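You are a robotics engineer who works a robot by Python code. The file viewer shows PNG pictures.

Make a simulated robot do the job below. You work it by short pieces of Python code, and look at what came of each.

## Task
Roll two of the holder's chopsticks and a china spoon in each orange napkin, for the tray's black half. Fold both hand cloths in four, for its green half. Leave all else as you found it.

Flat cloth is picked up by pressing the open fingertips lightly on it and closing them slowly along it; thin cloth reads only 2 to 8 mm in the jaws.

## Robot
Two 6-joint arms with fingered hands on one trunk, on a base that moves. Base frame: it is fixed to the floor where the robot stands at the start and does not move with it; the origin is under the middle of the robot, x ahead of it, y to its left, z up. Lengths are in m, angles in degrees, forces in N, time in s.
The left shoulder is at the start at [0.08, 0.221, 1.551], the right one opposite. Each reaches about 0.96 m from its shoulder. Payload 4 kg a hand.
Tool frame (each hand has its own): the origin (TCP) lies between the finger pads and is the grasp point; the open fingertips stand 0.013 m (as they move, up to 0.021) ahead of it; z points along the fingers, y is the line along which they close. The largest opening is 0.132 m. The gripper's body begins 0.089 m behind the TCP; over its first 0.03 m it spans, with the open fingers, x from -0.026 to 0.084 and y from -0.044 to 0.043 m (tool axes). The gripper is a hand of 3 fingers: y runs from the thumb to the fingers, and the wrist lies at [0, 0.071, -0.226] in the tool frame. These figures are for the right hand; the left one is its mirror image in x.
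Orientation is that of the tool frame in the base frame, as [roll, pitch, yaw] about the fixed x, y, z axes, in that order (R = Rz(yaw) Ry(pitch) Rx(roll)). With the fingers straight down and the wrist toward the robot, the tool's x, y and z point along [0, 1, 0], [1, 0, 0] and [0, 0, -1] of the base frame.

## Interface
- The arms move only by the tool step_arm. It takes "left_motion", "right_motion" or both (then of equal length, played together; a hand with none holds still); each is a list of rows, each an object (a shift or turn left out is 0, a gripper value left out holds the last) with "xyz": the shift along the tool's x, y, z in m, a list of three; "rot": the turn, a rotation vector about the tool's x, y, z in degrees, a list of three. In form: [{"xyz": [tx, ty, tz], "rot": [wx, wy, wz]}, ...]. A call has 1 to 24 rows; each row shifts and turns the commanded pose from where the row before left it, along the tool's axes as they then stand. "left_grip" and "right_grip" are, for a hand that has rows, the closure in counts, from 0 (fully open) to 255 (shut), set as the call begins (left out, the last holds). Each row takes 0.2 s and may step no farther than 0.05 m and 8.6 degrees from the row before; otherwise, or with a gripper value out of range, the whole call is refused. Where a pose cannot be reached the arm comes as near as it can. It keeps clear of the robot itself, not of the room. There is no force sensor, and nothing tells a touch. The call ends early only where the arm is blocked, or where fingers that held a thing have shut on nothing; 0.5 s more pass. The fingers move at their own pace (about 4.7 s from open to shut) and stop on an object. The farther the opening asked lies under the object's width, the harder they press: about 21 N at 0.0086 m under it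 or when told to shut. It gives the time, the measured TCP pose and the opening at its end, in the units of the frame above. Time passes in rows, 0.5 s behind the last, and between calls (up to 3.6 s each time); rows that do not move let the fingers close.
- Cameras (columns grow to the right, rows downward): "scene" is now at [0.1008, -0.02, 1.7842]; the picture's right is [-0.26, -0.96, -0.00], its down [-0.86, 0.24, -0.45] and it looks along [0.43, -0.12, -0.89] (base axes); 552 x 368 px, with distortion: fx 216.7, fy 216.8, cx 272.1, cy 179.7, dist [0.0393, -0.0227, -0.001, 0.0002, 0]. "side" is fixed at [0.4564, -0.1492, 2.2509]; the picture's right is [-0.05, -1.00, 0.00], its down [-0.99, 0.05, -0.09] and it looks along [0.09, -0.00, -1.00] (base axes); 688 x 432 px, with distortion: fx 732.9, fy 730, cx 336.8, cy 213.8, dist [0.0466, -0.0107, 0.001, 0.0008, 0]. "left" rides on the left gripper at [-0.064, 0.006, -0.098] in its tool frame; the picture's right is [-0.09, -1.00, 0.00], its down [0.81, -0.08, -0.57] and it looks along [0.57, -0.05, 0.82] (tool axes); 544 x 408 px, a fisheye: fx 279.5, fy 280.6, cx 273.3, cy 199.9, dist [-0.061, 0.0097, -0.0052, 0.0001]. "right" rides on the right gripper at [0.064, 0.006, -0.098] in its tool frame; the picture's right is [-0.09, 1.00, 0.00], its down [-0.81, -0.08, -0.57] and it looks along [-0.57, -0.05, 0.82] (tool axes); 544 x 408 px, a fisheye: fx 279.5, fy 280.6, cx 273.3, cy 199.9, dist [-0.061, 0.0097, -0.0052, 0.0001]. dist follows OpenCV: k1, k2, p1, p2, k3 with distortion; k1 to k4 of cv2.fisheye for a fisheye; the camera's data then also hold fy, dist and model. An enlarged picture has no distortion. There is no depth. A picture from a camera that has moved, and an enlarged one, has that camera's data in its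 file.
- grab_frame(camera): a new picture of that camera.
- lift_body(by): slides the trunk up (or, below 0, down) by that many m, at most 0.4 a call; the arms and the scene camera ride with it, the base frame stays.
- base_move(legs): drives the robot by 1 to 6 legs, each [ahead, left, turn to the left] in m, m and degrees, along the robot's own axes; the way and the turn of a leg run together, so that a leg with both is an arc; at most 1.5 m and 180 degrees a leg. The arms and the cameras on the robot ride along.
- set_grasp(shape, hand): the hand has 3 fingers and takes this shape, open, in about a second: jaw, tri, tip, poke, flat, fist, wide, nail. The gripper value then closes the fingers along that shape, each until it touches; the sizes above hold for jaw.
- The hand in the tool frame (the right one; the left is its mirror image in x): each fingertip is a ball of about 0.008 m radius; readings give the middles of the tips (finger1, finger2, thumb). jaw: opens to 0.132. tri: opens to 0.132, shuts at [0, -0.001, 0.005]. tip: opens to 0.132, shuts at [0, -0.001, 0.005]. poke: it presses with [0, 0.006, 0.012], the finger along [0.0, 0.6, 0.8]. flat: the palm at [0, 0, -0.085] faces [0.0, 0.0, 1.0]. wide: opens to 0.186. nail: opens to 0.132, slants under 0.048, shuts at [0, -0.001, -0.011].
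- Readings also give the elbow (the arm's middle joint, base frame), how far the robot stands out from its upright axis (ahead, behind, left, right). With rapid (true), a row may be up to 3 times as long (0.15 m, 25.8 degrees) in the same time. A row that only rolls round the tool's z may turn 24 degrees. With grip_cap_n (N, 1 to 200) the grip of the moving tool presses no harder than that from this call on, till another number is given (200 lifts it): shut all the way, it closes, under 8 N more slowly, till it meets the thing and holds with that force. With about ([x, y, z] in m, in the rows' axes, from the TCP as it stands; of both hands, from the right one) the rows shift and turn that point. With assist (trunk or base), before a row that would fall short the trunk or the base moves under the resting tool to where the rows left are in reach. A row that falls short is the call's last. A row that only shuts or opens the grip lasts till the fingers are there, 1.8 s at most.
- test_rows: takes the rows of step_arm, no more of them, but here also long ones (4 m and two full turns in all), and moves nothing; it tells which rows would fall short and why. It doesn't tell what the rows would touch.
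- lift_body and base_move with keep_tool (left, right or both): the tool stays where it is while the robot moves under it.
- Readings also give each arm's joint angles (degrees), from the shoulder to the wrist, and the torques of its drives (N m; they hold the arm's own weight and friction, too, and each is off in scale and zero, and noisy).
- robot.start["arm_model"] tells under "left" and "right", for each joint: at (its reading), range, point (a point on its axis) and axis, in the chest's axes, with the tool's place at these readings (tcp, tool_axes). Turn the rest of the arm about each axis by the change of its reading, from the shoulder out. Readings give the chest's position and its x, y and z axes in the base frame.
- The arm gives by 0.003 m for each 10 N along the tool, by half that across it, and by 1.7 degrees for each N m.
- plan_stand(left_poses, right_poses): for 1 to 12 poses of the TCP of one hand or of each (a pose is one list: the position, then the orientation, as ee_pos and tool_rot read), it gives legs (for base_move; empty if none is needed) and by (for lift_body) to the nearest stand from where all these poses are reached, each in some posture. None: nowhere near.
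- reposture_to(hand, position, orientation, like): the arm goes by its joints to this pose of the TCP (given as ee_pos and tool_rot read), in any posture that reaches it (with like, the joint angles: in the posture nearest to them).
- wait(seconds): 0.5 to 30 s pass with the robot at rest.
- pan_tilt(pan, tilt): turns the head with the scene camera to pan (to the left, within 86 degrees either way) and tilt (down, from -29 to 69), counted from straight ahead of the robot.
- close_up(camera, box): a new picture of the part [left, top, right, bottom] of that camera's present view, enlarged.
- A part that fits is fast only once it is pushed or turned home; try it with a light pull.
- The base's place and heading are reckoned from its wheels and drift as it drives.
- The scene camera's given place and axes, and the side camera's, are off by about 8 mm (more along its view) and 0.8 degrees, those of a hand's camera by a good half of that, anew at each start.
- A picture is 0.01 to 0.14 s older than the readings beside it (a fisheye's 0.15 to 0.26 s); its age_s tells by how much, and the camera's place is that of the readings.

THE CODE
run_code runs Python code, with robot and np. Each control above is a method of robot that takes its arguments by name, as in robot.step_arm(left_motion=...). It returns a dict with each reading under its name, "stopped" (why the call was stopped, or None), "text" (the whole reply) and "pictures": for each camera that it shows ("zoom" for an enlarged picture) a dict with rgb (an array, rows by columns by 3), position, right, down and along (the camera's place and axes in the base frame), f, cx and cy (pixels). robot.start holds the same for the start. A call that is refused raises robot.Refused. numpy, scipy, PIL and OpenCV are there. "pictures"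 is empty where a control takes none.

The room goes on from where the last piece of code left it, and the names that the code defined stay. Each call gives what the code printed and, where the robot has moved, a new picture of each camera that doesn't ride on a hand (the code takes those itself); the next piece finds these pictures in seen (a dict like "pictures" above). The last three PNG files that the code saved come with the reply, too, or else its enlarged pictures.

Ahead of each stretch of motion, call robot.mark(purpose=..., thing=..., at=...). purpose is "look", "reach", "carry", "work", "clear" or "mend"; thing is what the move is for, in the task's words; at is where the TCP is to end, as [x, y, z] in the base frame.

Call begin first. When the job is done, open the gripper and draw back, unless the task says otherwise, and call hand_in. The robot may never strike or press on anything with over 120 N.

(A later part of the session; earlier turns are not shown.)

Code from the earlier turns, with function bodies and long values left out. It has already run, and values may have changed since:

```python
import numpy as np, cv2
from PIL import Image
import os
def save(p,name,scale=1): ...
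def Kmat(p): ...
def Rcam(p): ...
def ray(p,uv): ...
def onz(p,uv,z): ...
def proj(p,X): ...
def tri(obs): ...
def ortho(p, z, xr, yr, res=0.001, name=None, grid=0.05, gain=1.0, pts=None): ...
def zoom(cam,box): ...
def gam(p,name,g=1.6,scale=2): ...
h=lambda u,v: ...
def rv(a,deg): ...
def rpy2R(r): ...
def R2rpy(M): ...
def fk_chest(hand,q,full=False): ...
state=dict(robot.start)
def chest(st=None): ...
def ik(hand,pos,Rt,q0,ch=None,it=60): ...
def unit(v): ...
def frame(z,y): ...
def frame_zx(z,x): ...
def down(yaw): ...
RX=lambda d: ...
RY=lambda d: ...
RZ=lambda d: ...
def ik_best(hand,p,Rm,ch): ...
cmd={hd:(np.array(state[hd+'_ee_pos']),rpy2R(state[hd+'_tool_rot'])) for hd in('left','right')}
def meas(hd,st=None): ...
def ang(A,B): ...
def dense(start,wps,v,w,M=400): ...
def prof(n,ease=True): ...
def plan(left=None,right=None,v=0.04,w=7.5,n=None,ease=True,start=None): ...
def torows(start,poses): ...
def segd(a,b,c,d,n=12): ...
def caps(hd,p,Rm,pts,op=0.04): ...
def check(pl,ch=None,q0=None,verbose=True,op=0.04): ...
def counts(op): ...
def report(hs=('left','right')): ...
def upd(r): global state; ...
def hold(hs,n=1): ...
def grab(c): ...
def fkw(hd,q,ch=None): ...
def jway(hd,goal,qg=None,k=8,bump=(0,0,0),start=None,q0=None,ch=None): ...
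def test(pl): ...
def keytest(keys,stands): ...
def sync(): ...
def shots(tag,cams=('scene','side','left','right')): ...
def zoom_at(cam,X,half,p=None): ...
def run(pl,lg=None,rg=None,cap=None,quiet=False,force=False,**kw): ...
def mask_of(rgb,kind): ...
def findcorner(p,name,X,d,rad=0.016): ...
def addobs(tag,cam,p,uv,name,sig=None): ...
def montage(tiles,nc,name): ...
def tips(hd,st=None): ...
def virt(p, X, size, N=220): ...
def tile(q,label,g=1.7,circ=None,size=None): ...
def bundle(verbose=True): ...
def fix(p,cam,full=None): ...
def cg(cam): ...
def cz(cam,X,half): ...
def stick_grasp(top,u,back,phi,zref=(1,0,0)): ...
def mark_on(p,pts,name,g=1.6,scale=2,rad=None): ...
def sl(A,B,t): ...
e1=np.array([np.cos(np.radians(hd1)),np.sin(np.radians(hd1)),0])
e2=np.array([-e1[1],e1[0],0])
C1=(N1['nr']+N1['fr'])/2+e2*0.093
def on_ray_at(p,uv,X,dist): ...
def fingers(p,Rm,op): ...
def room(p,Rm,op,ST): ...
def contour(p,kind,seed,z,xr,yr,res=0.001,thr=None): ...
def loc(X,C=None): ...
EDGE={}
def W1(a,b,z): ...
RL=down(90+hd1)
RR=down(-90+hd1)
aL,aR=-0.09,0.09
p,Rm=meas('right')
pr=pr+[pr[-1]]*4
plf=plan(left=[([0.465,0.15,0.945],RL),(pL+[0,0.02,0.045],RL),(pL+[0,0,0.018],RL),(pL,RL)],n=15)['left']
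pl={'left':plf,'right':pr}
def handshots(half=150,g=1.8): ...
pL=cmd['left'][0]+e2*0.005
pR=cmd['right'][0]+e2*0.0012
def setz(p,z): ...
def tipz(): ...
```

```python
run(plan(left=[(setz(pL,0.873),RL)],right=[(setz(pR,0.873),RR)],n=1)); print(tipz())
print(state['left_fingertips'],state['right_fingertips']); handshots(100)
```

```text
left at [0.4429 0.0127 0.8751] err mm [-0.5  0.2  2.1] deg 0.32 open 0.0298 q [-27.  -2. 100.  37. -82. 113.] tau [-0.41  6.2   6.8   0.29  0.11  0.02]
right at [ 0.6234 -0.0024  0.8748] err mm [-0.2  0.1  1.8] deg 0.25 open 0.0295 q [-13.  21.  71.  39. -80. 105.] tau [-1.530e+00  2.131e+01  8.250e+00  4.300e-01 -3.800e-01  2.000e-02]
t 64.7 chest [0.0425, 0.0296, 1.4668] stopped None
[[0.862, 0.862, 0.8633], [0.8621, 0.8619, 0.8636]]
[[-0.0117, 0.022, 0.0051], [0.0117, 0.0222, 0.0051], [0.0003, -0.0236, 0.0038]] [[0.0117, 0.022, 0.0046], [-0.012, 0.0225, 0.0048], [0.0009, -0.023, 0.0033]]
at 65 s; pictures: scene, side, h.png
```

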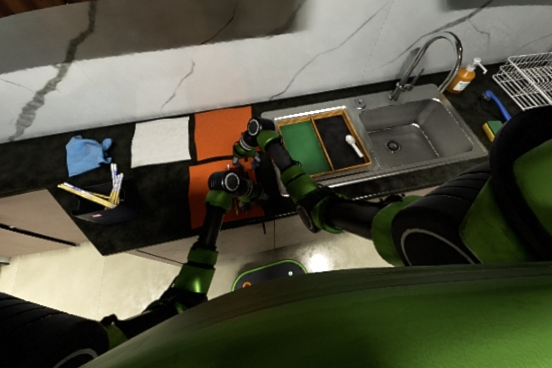

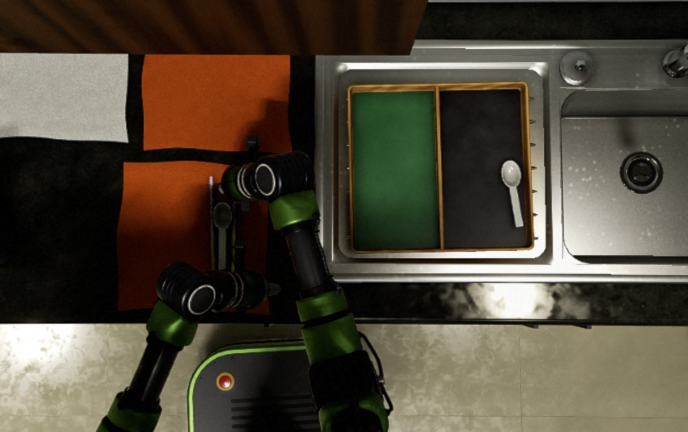

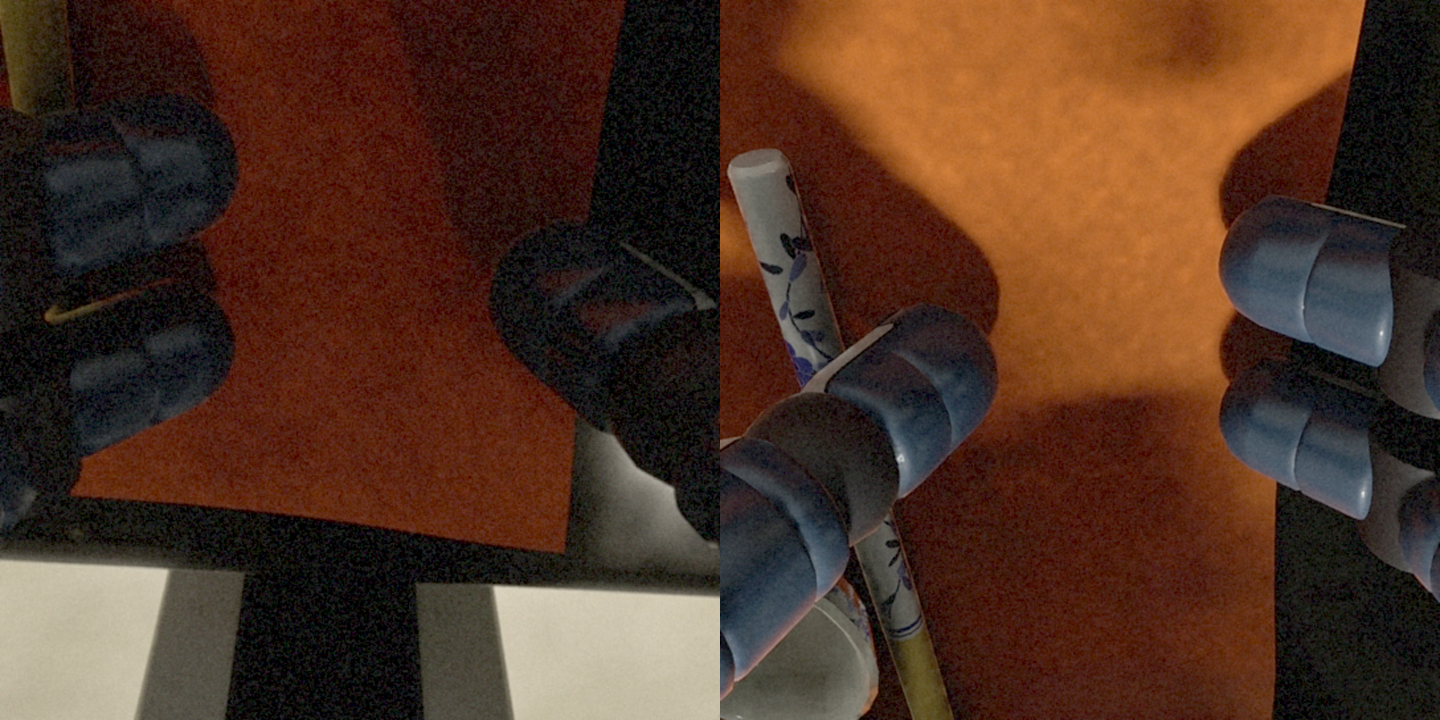

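```python
robot.mark(purpose='work',thing='pinch the near napkin\'s right edge',at=(pR+e2*0.011).round(3).tolist())
pl=plan(left=[(setz(pL+e2*0.011,0.8733),RL)],right=[(setz(pR+e2*0.011,0.8733),RR)],n=4,ease=False)
for hd in pl: pl[hd]+=[pl[hd][-1]]*2
run(pl,lg=255,rg=255,cap=14)
print(state['left_fingertips'],state['right_fingertips']); handshots(130)
```

```text
left at [0.4442 0.0231 0.8759] err mm [ 0.  -0.4  2.6] deg 0.41 open 0.0 q [-25.  -3. 101.  37. -83. 111.] tau [-1.    5.08  6.42  0.22 -0.08  0.25]
right at [0.6245 0.0089 0.8761] err mm [0.1 0.4 2.8] deg 0.20 open 0.0 q [-15.  21.  70.  38. -79. 105.] tau [-1.48 19.2   7.59  0.18 -0.19 -0.02]
t 66.5 chest [0.0419, 0.0297, 1.4668] stopped None
[[-0.0118, 0.0065, 0.0064], [0.0126, 0.0047, 0.0055], [-0.0009, -0.0075, 0.0053]] [[0.012, 0.0056, 0.0056], [-0.0124, 0.0053, 0.0055], [0.0002, -0.0071, 0.0058]]
at 67 s; pictures: scene, side, h.png
```

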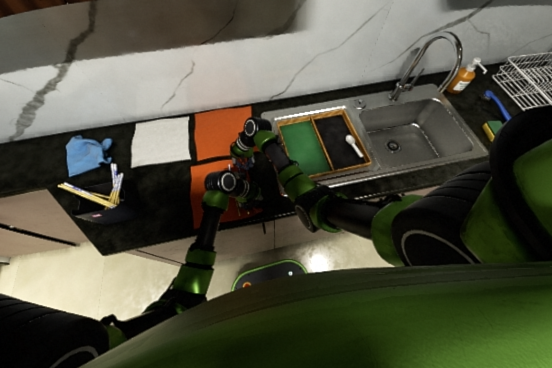

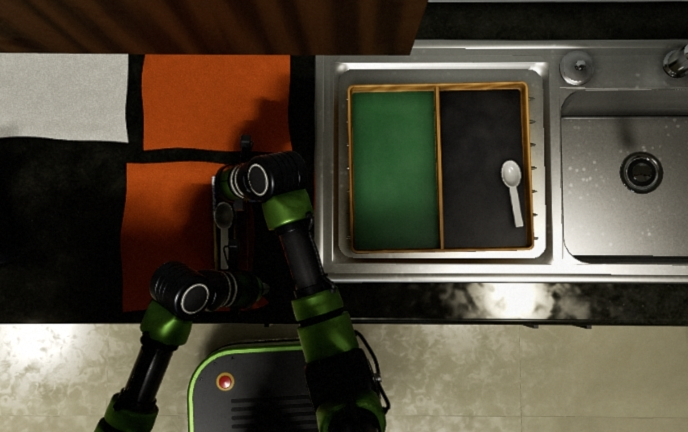

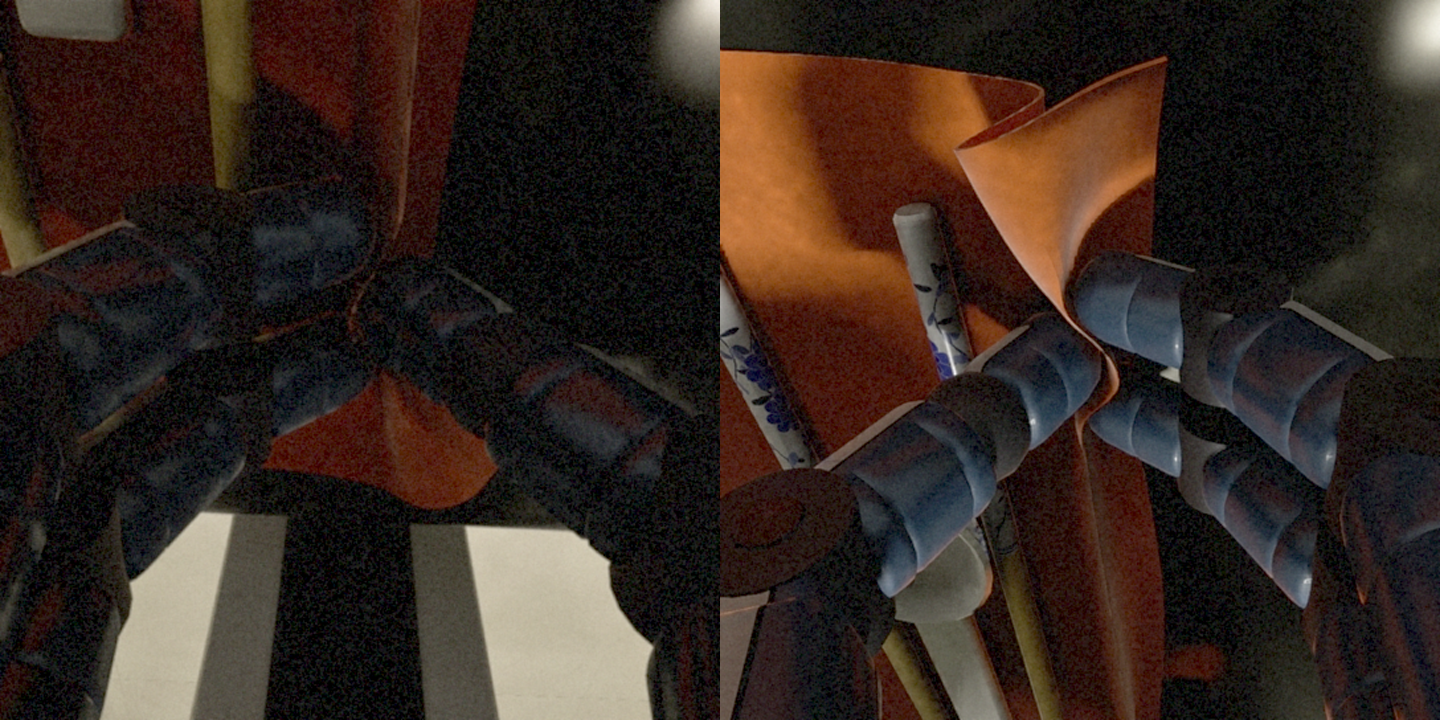

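```python
def tilt(Rm,deg,ax=None): return rv(e1 if ax is None else ax,deg)@Rm
def both(path,aL=-0.09,aR=0.09,**kw):
    return plan(left=[(W1(aL,b,z),tilt(RL,t)) for b,z,t in path],right=[(W1(aR,b,z),tilt(RR,t)) for b,z,t in path],**kw)
print(loc(cmd['left'][0]),loc(cmd['right'][0]))
robot.mark(purpose='work',thing='fold the near napkin over its chopsticks and spoon',at=W1(0.09,0.03,0.035).round(3).tolist())
pl=both([(-0.042,0.031,-6),(-0.02,0.043,-16),(0.015,0.042,-26)],v=0.010,w=4); check(pl,op=0.0)
run(pl); handshots(190)
mark_on(cz('side',C1,130),[],'b.png',g=1.9); gam(cz('scene',C1,55),'c.png',1.9)
```

```text
[-0.09028376 -0.04700573] [ 0.09055177 -0.04875616]
left 11 rows; ik err 0.0000 0.0 qmin [-25.  -6. 100.  38. -95.  92.] qmax [ -1.  -2. 104.  66. -83. 111.] end [ -1.  -6. 100.  66. -95.  92.] dq 4.0
   near: {}
right 11 rows; ik err 0.0000 0.0 qmin [-30.  22.  51.  12. -83. 106.] qmax [-15.  36.  71.  37. -79. 123.] end [-30.  36.  51.  12. -80. 123.] dq 4.0
   near: {}
   arm-arm 0.048 ('cam', 'palm', 3)
left at [0.4496 0.0858 0.904 ] err mm [0.6 0.5 0. ] deg 0.45 open 0.0 q [ -0.  -7. 101.  66. -95.  92.] tau [-0.85  4.52  8.24  0.99 -0.52  0.29]
right at [0.6287 0.073  0.9035] err mm [ 0.2  0.9 -0.5] deg 0.32 open 0.0 q [-30.  36.  53.  12. -81. 124.] tau [-0.96 31.2  11.29 -0.45  0.37 -0.14]
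t 69.4 chest [0.0436, 0.0308, 1.4666] stopped None
at 70 s; pictures: scene, side, h.png, b.png, c.png
```

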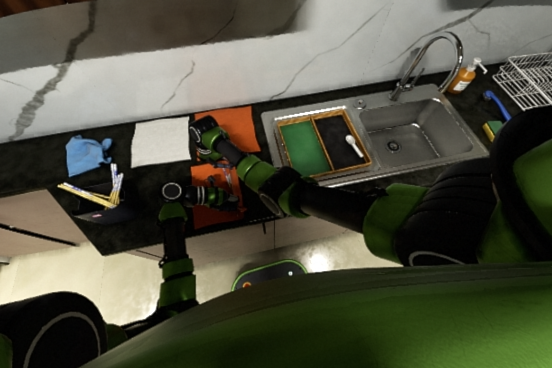

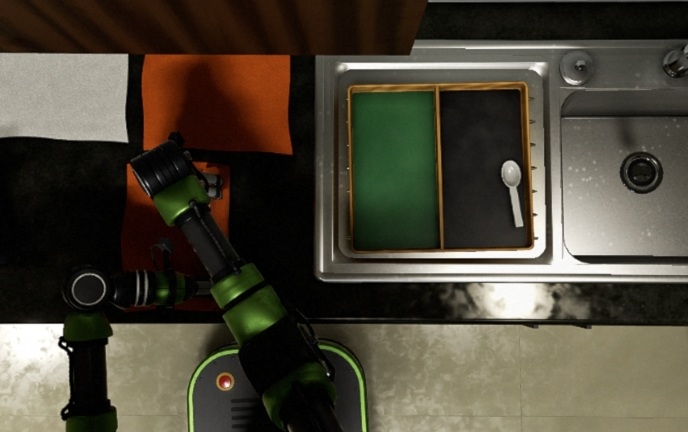

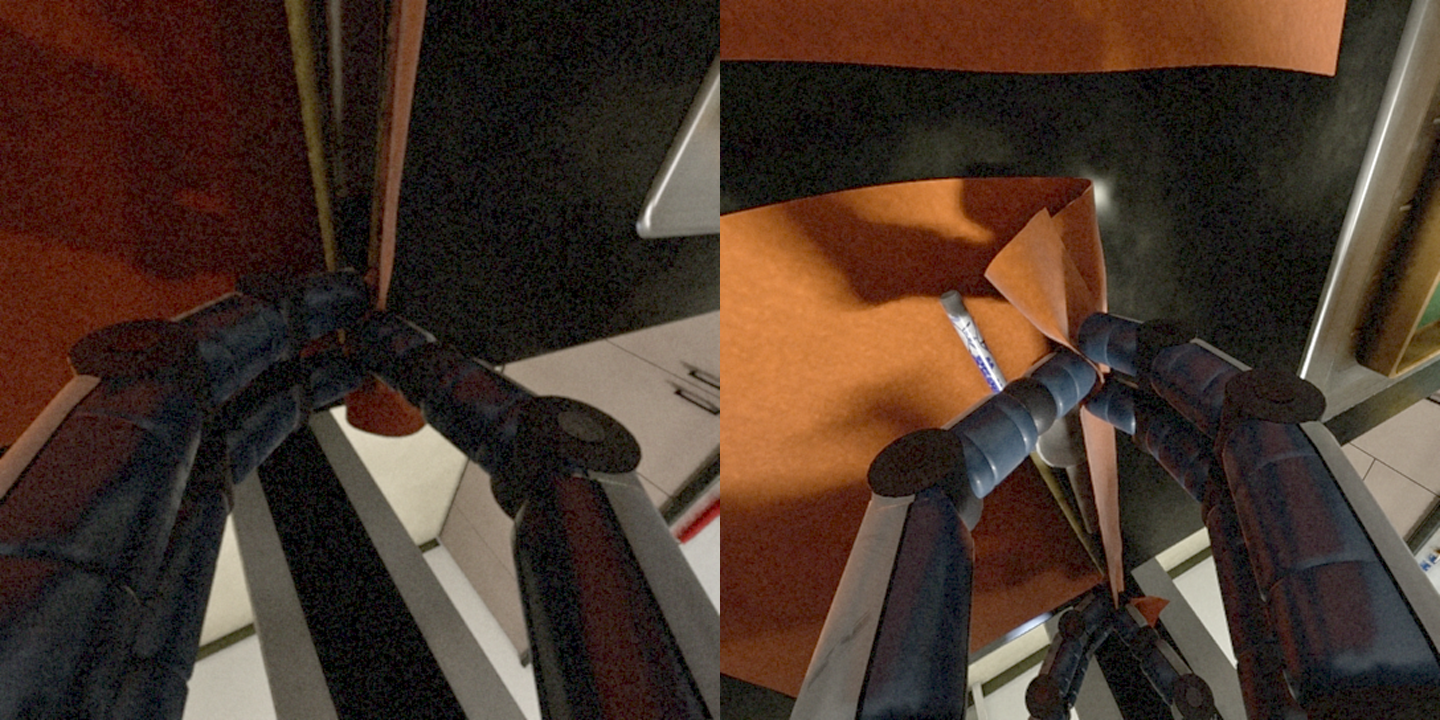

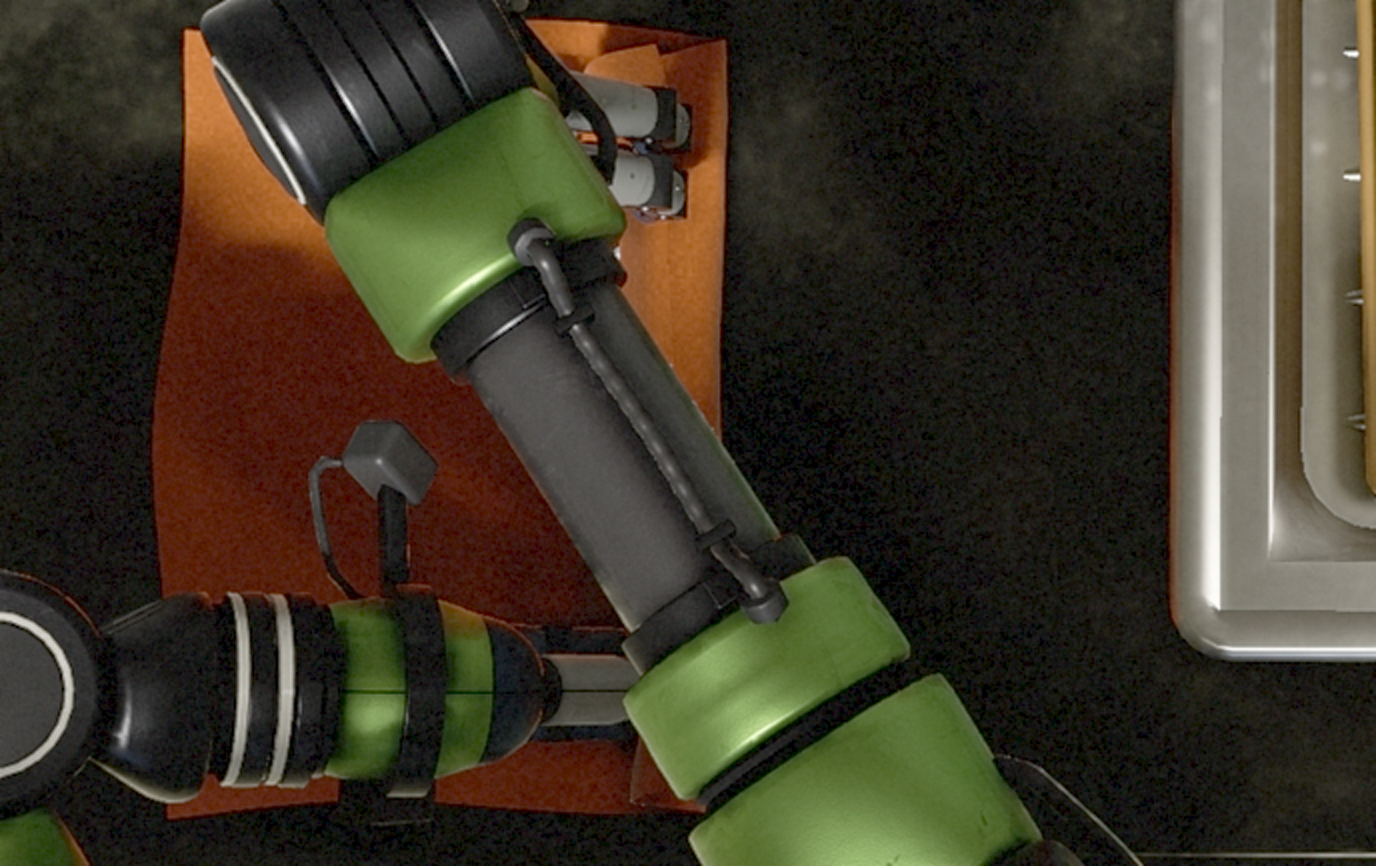

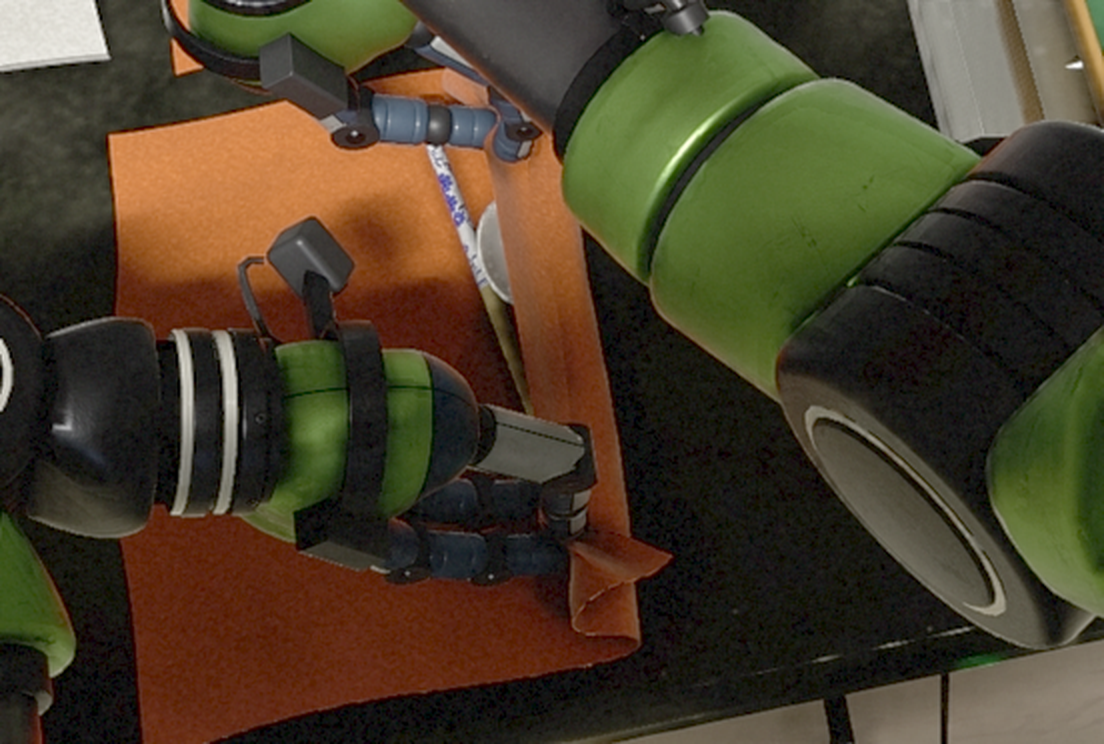

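```python
pl=both([(0.033,0.039,-30),(0.046,0.028,-33)],v=0.008,w=4); check(pl,op=0.0)
run(pl); gam(cz('scene',C1,55),'b.png',1.9)
run(hold(['left','right']),lg=counts(0.022),rg=counts(0.022))
handshots(170); gam(cz('scene',C1,55),'c.png',1.9)
```

```text
left 7 rows; ik err 0.0000 0.0 qmin [  -0.   -6.   93.   67. -101.   85.] qmax [  8.  -5. 100.  72. -95.  92.] end [   8.   -5.   93.   72. -101.   85.] dq 2.0
   near: {}
right 7 rows; ik err 0.0000 0.0 qmin [-35.  37.  23.   6. -80. 123.] qmax [-31.  50.  51.  11. -69. 127.] end [-35.  50.  23.   6. -69. 127.] dq 6.0
   near: {}
   arm-arm 0.048 ('cam', 'palm', 6)
left at [0.4523 0.1166 0.89  ] err mm [1.  0.4 0. ] deg 0.32 open 0.0 q [   8.   -5.   93.   72. -101.   85.] tau [-1.    4.95  8.23  0.8  -0.25  0.46]
right at [0.6309 0.1043 0.889 ] err mm [ 0.1  1.3 -1. ] deg 0.52 open 0.0 q [-35.  50.  24.   6. -69. 127.] tau [-0.91 34.86  9.92 -0.3   0.12 -0.17]
t 72.4 chest [0.0438, 0.031, 1.4666] stopped None
left at [0.4519 0.1166 0.89  ] err mm [0.6 0.4 0. ] deg 0.42 open 0.0226 q [   8.   -5.   93.   72. -101.   85.] tau [-0.56  6.34  8.83  1.02  0.17  0.08]
right at [0.6315 0.105  0.89  ] err mm [0.7 2.  0. ] deg 0.42 open 0.022 q [-35.  50.  24.   6. -69. 127.] tau [-1.250e+00  2.996e+01  8.790e+00 -1.300e-01 -4.700e-01 -1.000e-02]
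t 74.0 chest [0.0435, 0.0311, 1.4667] stopped None
at 74 s; pictures: scene, side, b.png, h.png, c.png
```

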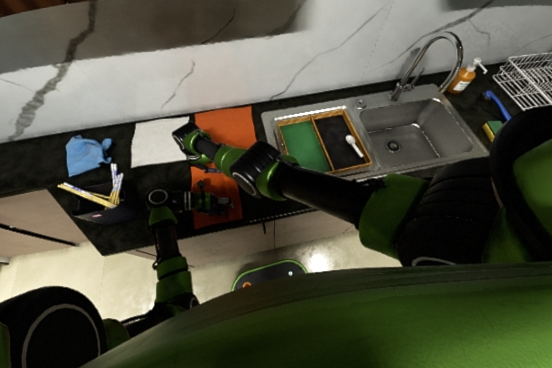

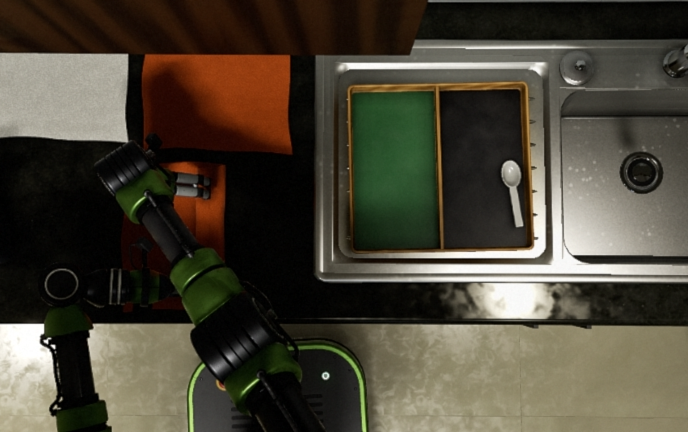

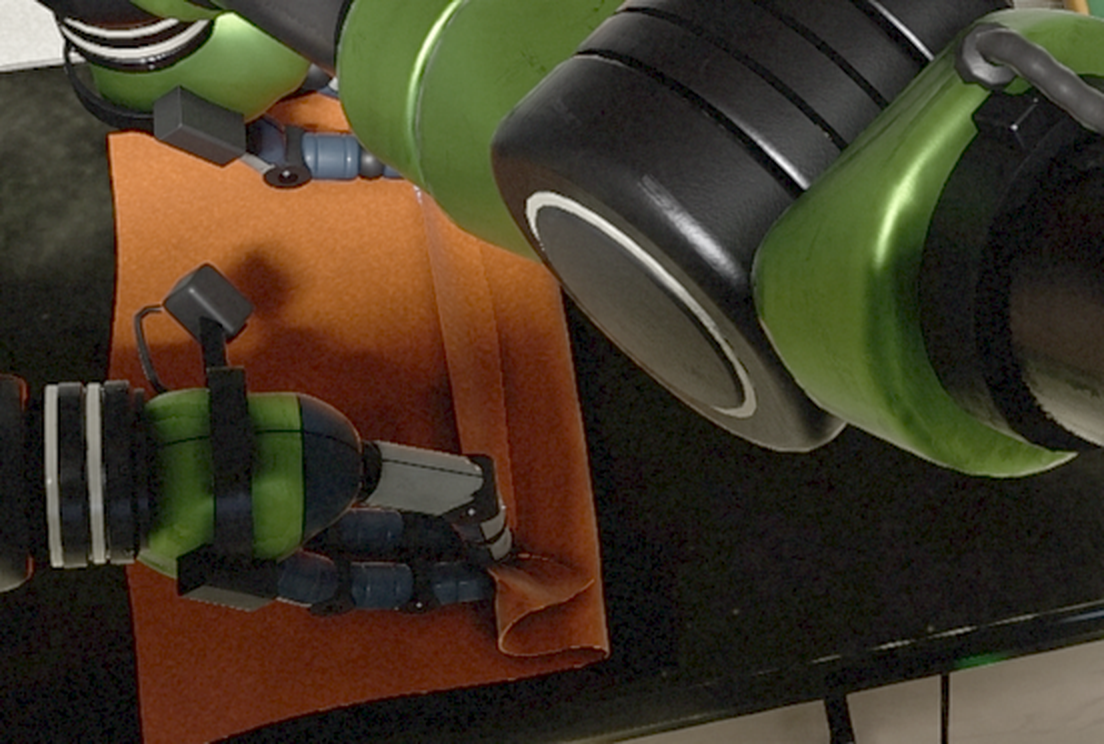

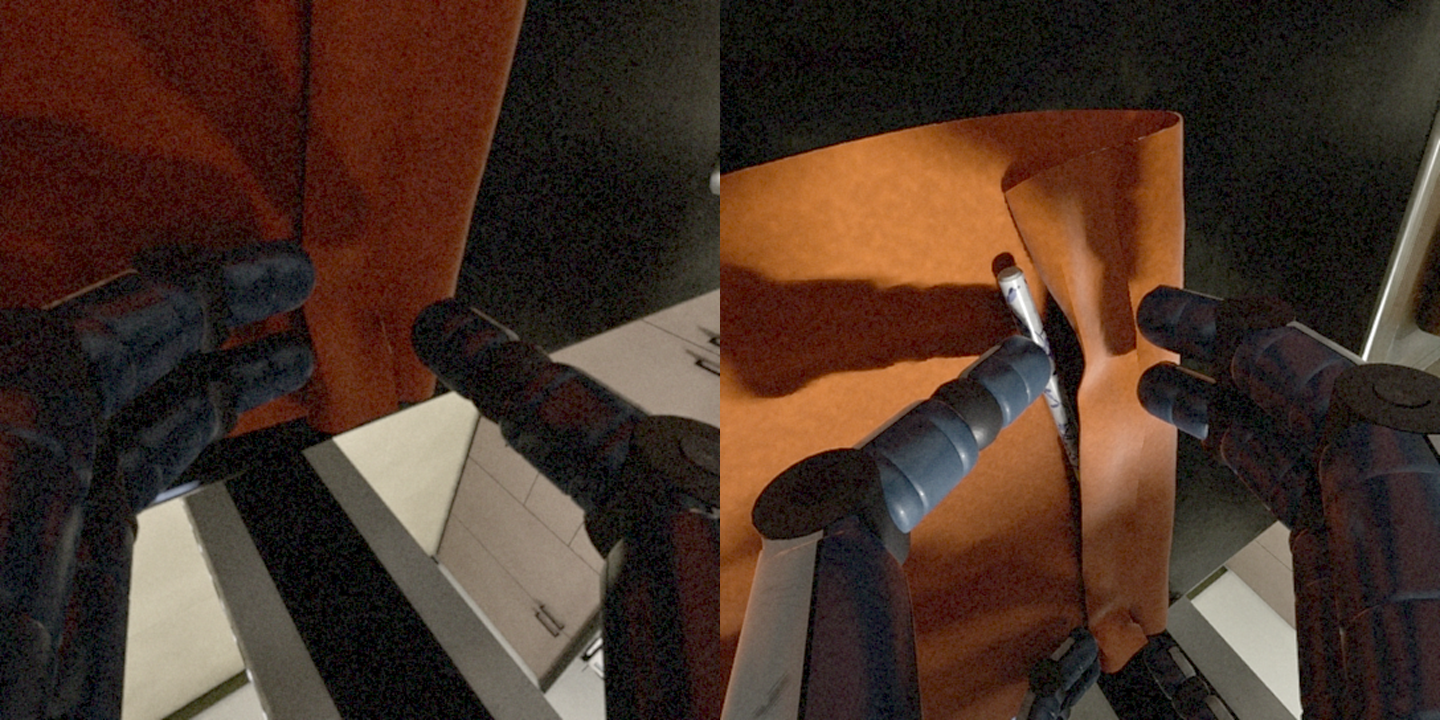

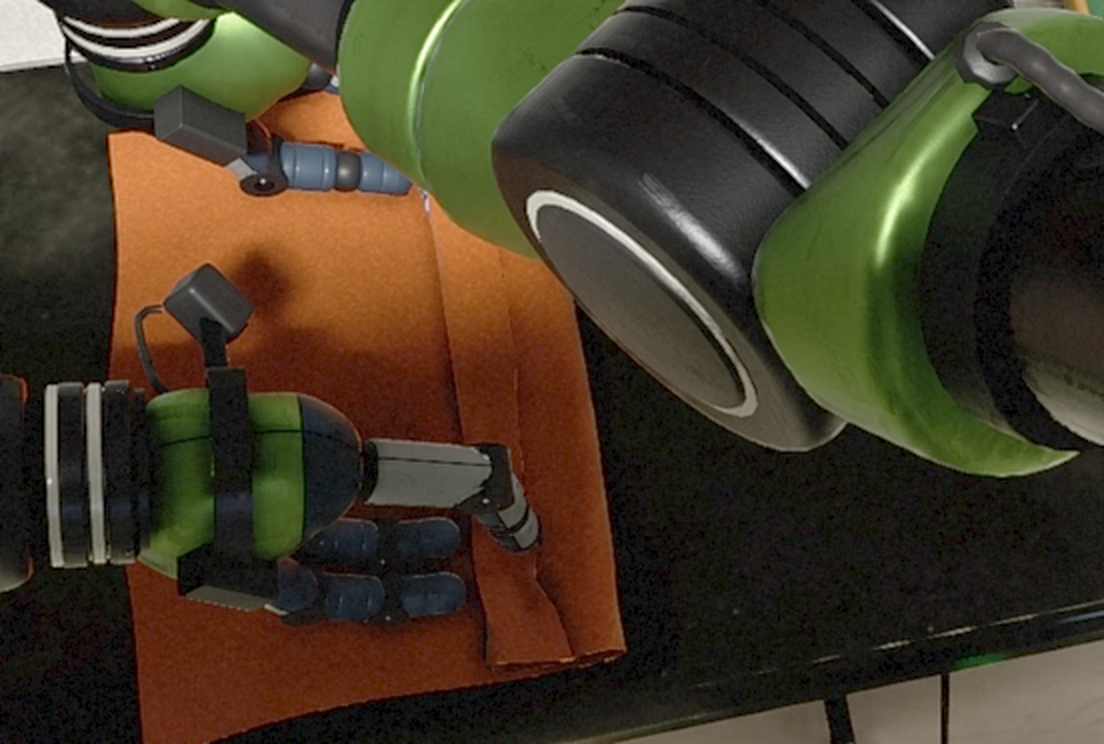

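```python
sync()
bL=0.1855-0.025
robot.mark(purpose='reach',thing='left edge of the near napkin',at=W1(0.09,bL,0.012).round(3).tolist())
pl=both([(0.055,0.048,-27),(0.11,0.055,-10),(bL-0.005,0.036,-1),(bL,0.0185,0)],v=0.02,w=6); check(pl,op=0.03)
run(pl,lg=counts(0.028),rg=counts(0.028))
handshots(150); gam(cz('scene',C1,55),'c.png',1.9); mark_on(cz('side',C1,130),[],'b.png',g=1.9)
```

```text
left 10 rows; ik err 0.0000 0.0 qmin [   6.   -5.   95.   40. -107.   87.] qmax [   8.   -5.  108.   71. -101.   93.] end [   8.   -5.  104.   40. -105.   87.] dq 5.0
   near: {}
right 10 rows; ik err 0.0000 0.0 qmin [-34.  40.  29.   8. -76. 110.] qmax [-32.  47.  48.  39. -55. 126.] end [-33.  46.  29.  39. -55. 110.] dq 11.0
   near: {}
   arm-arm 0.048 ('cam', 'palm', 1)
left at [0.4584 0.2296 0.8795] err mm [-1.3 -0.8 -1. ] deg 0.25 open 0.0276 q [   8.   -6.  105.   40. -105.   86.] tau [-1.11  5.88  9.33  0.62  0.16  0.05]
right at [0.6389 0.2163 0.8793] err mm [-0.3 -0.9 -1.2] deg 0.51 open 0.0257 q [-34.  44.  32.  37. -56. 112.] tau [-1.19 32.24 10.01  0.52 -0.14 -0.04]
t 77.0 chest [0.0436, 0.0309, 1.4666] stopped None
at 77 s; pictures: scene, side, h.png, c.png, b.png
```

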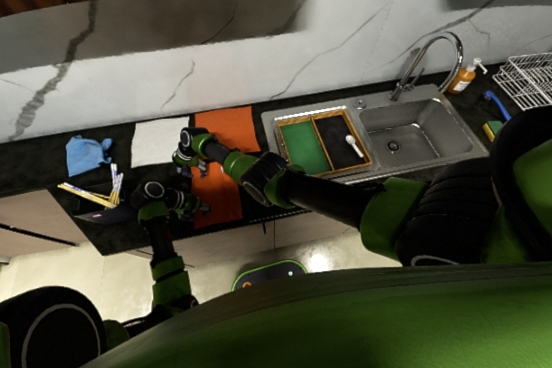

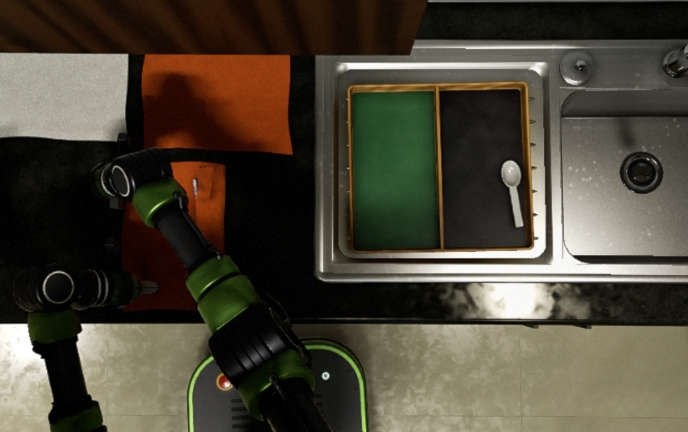

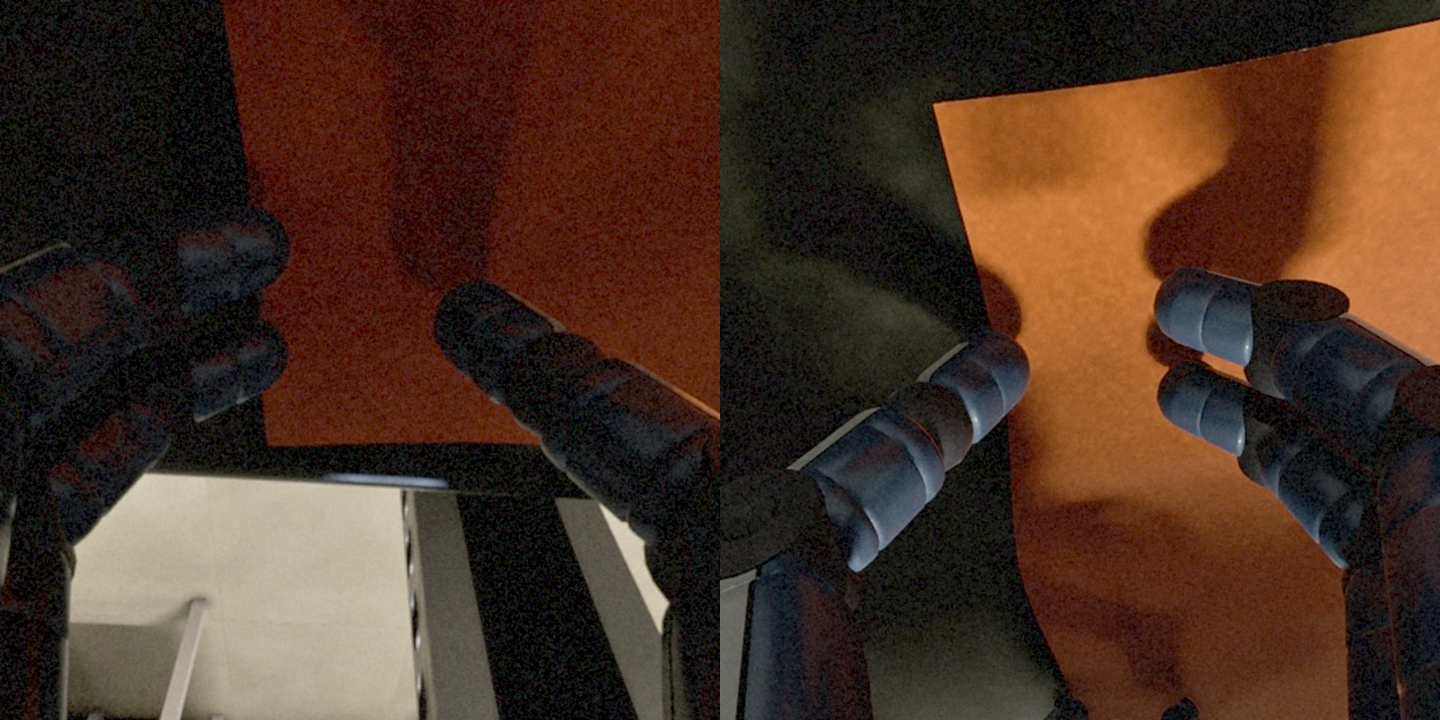

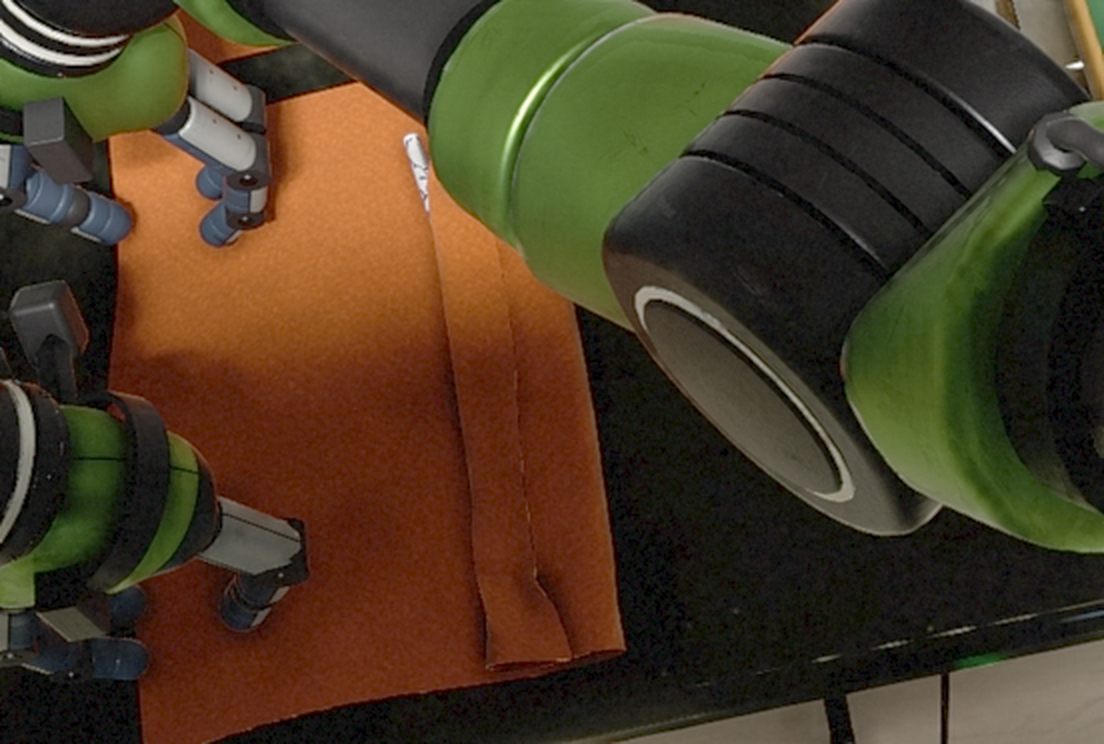

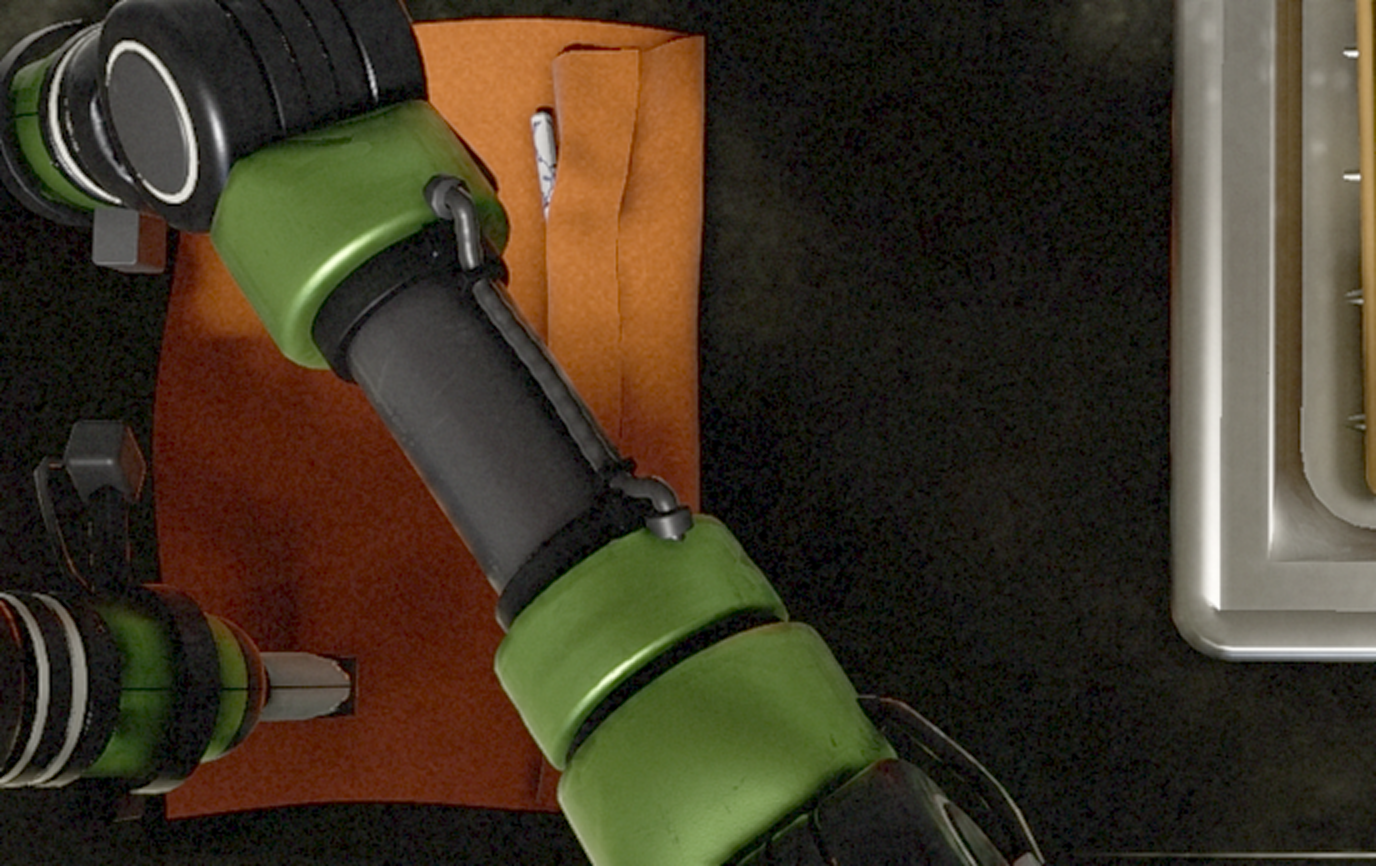

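```python
sync()
pL=cmd['left'][0]-e2*0.002; pR=cmd['right'][0]-e2*0.002
run(plan(left=[(setz(pL,0.878),RL),(setz(pL,0.8735),RL)],right=[(setz(pR,0.878),RR),(setz(pR,0.8735),RR)],n=3,ease=False),lg=counts(0.0235),rg=counts(0.0235))
handshots(100); os.replace('h.png','a.png')
robot.mark(purpose='work',thing='pinch the near napkin\'s left edge',at=(pR-e2*0.011).round(3).tolist())
pl=plan(left=[(setz(pL-e2*0.011,0.874),RL)],right=[(setz(pR-e2*0.011,0.874),RR)],n=3,ease=False)
for hd in pl: pl[hd]+=[pl[hd][-1]]*2
run(pl,lg=255,rg=255,cap=14)
print(state['left_fingertips'],state['right_fingertips']); handshots(130)
```

```text
left at [0.4593 0.228  0.8753] err mm [1.  0.4 1.8] deg 0.22 open 0.0229 q [   8.   -6.  104.   40. -104.   86.] tau [-1.17  5.63  8.73  0.44  0.16  0.07]
right at [0.6389 0.2145 0.8748] err mm [0.1 0.2 1.3] deg 0.17 open 0.0226 q [-33.  45.  30.  39. -55. 110.] tau [-1.14 29.9   8.91  0.39 -0.28 -0.08]
t 78.3 chest [0.0431, 0.0307, 1.4667] stopped None
left at [0.4581 0.2163 0.8761] err mm [ 0.7 -0.3  2.1] deg 0.24 open 0.0 q [   6.   -6.  104.   40. -103.   88.] tau [-0.99  4.31  7.1   0.35 -0.06  0.17]
right at [0.6377 0.2034 0.8763] err mm [-0.2  0.1  2.3] deg 0.25 open 0.0 q [-32.  42.  36.  38. -57. 111.] tau [-7.000e-01  2.835e+01  8.950e+00  1.000e-02 -1.100e-01 -2.000e-02]
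t 79.9 chest [0.0425, 0.0306, 1.4667] stopped None
[[-0.0119, 0.0035, 0.0059], [0.0121, 0.0036, 0.0057], [0.0001, -0.0067, 0.0048]] [[0.0123, 0.0056, 0.0059], [-0.0129, 0.004, 0.0068], [-0.0002, -0.0083, 0.0054]]
at 80 s; pictures: scene, side, a.png, h.png
```

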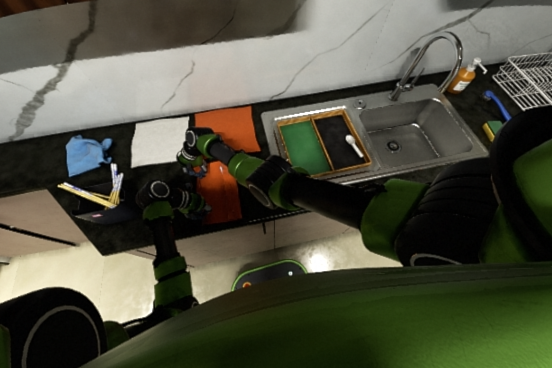

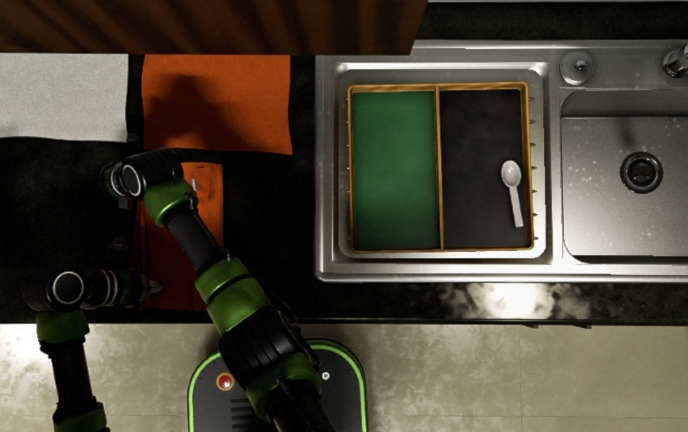

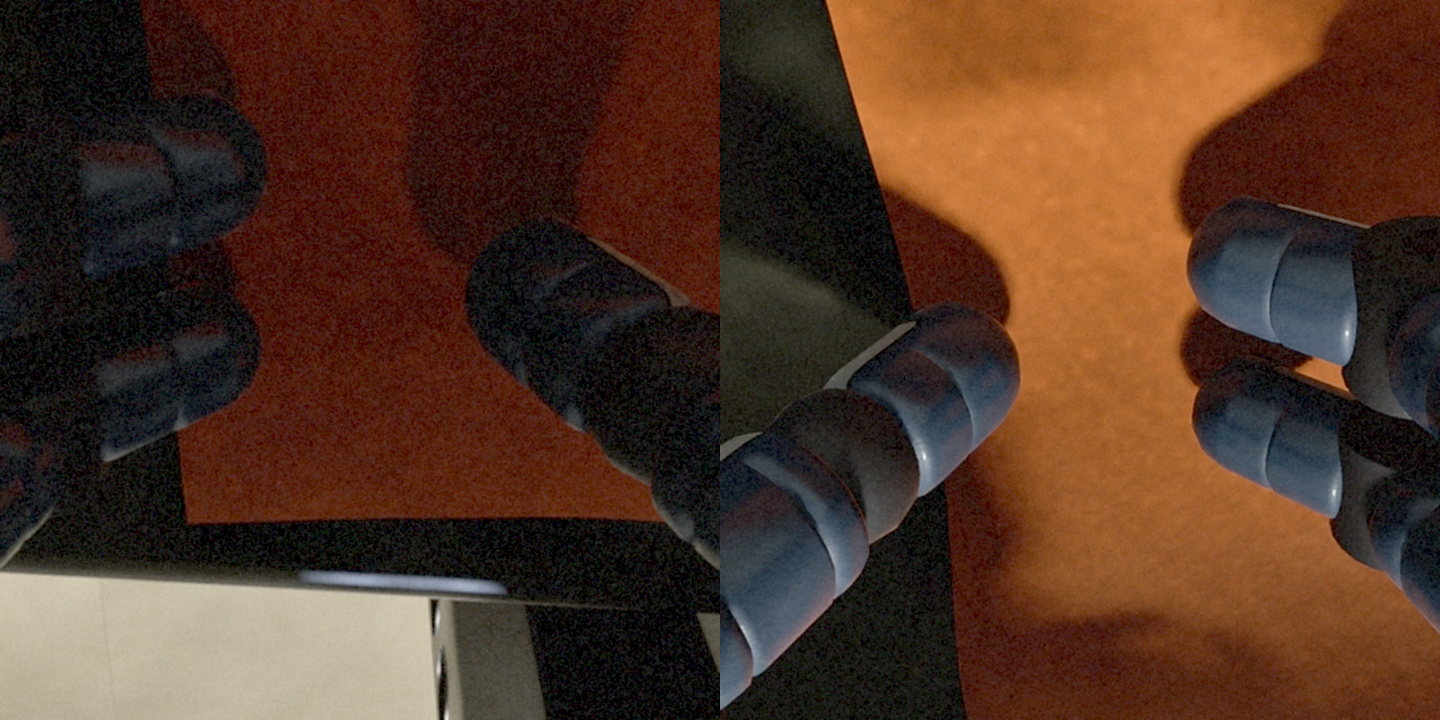

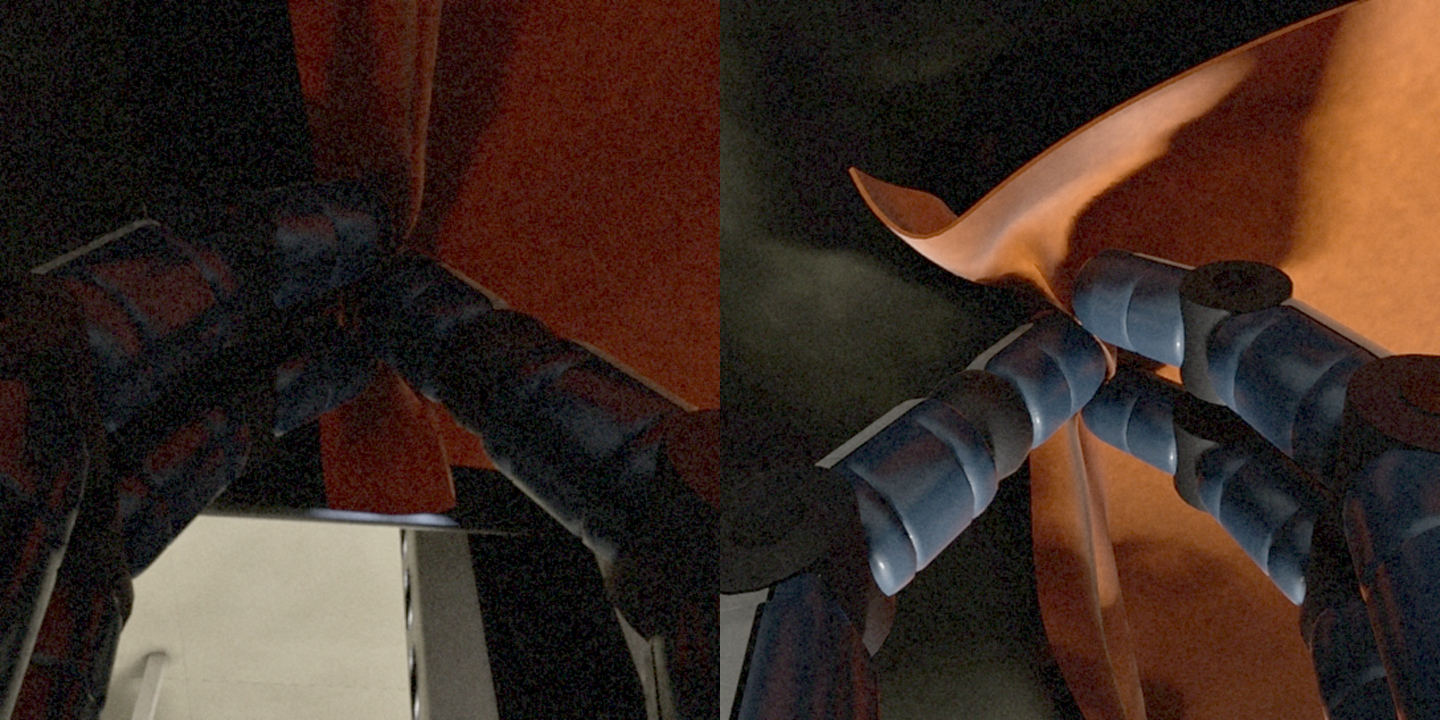

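```python
robot.mark(purpose='work',thing='wrap the near napkin round its chopsticks and spoon',at=W1(0.09,-0.036,0.022).round(3).tolist())
pl=both([(0.138,0.045,3),(0.095,0.088,10),(0.04,0.094,18),(-0.008,0.068,25),(-0.028,0.043,29)],v=0.018,w=5); check(pl,op=0.0)
run(pl); handshots(190)
mark_on(cz('side',C1,130),[],'b.png',g=1.9); gam(cz('scene',C1,55),'c.png',1.9)
```

```text
left 16 rows; ik err 0.0000 0.0 qmin [ -38.   -5.   98.    9. -107.   89.] qmax [  5.   5. 116.  40. -97. 126.] end [-38.   5.  98.   9. -97. 126.] dq 4.0
   near: {}
right 16 rows; ik err 0.0000 0.0 qmin [-32.  19.  37.  39. -80.  90.] qmax [ -6.  42.  76.  69. -58. 115.] end [ -6.  19.  68.  69. -80.  90.] dq 7.0
   near: {}
   arm-arm 0.04 ('wrist', 'fore', 15)
left at [0.4469 0.0413 0.9059] err mm [ 1.1 -1.1  0.9] deg 0.41 open 0.0 q [-39.   4.  99.   9. -97. 126.] tau [-1.13  8.28  8.9   0.39 -0.05  0.22]
right at [0.6254 0.0275 0.9051] err mm [ 0.  -1.7  0.1] deg 0.30 open 0.0 q [ -6.  18.  69.  69. -80.  91.] tau [-1.45 23.73 11.58  1.    0.06  0.  ]
t 84.1 chest [0.0436, 0.029, 1.4666] stopped None
at 86 s; pictures: scene, side, h.png, b.png, c.png
```

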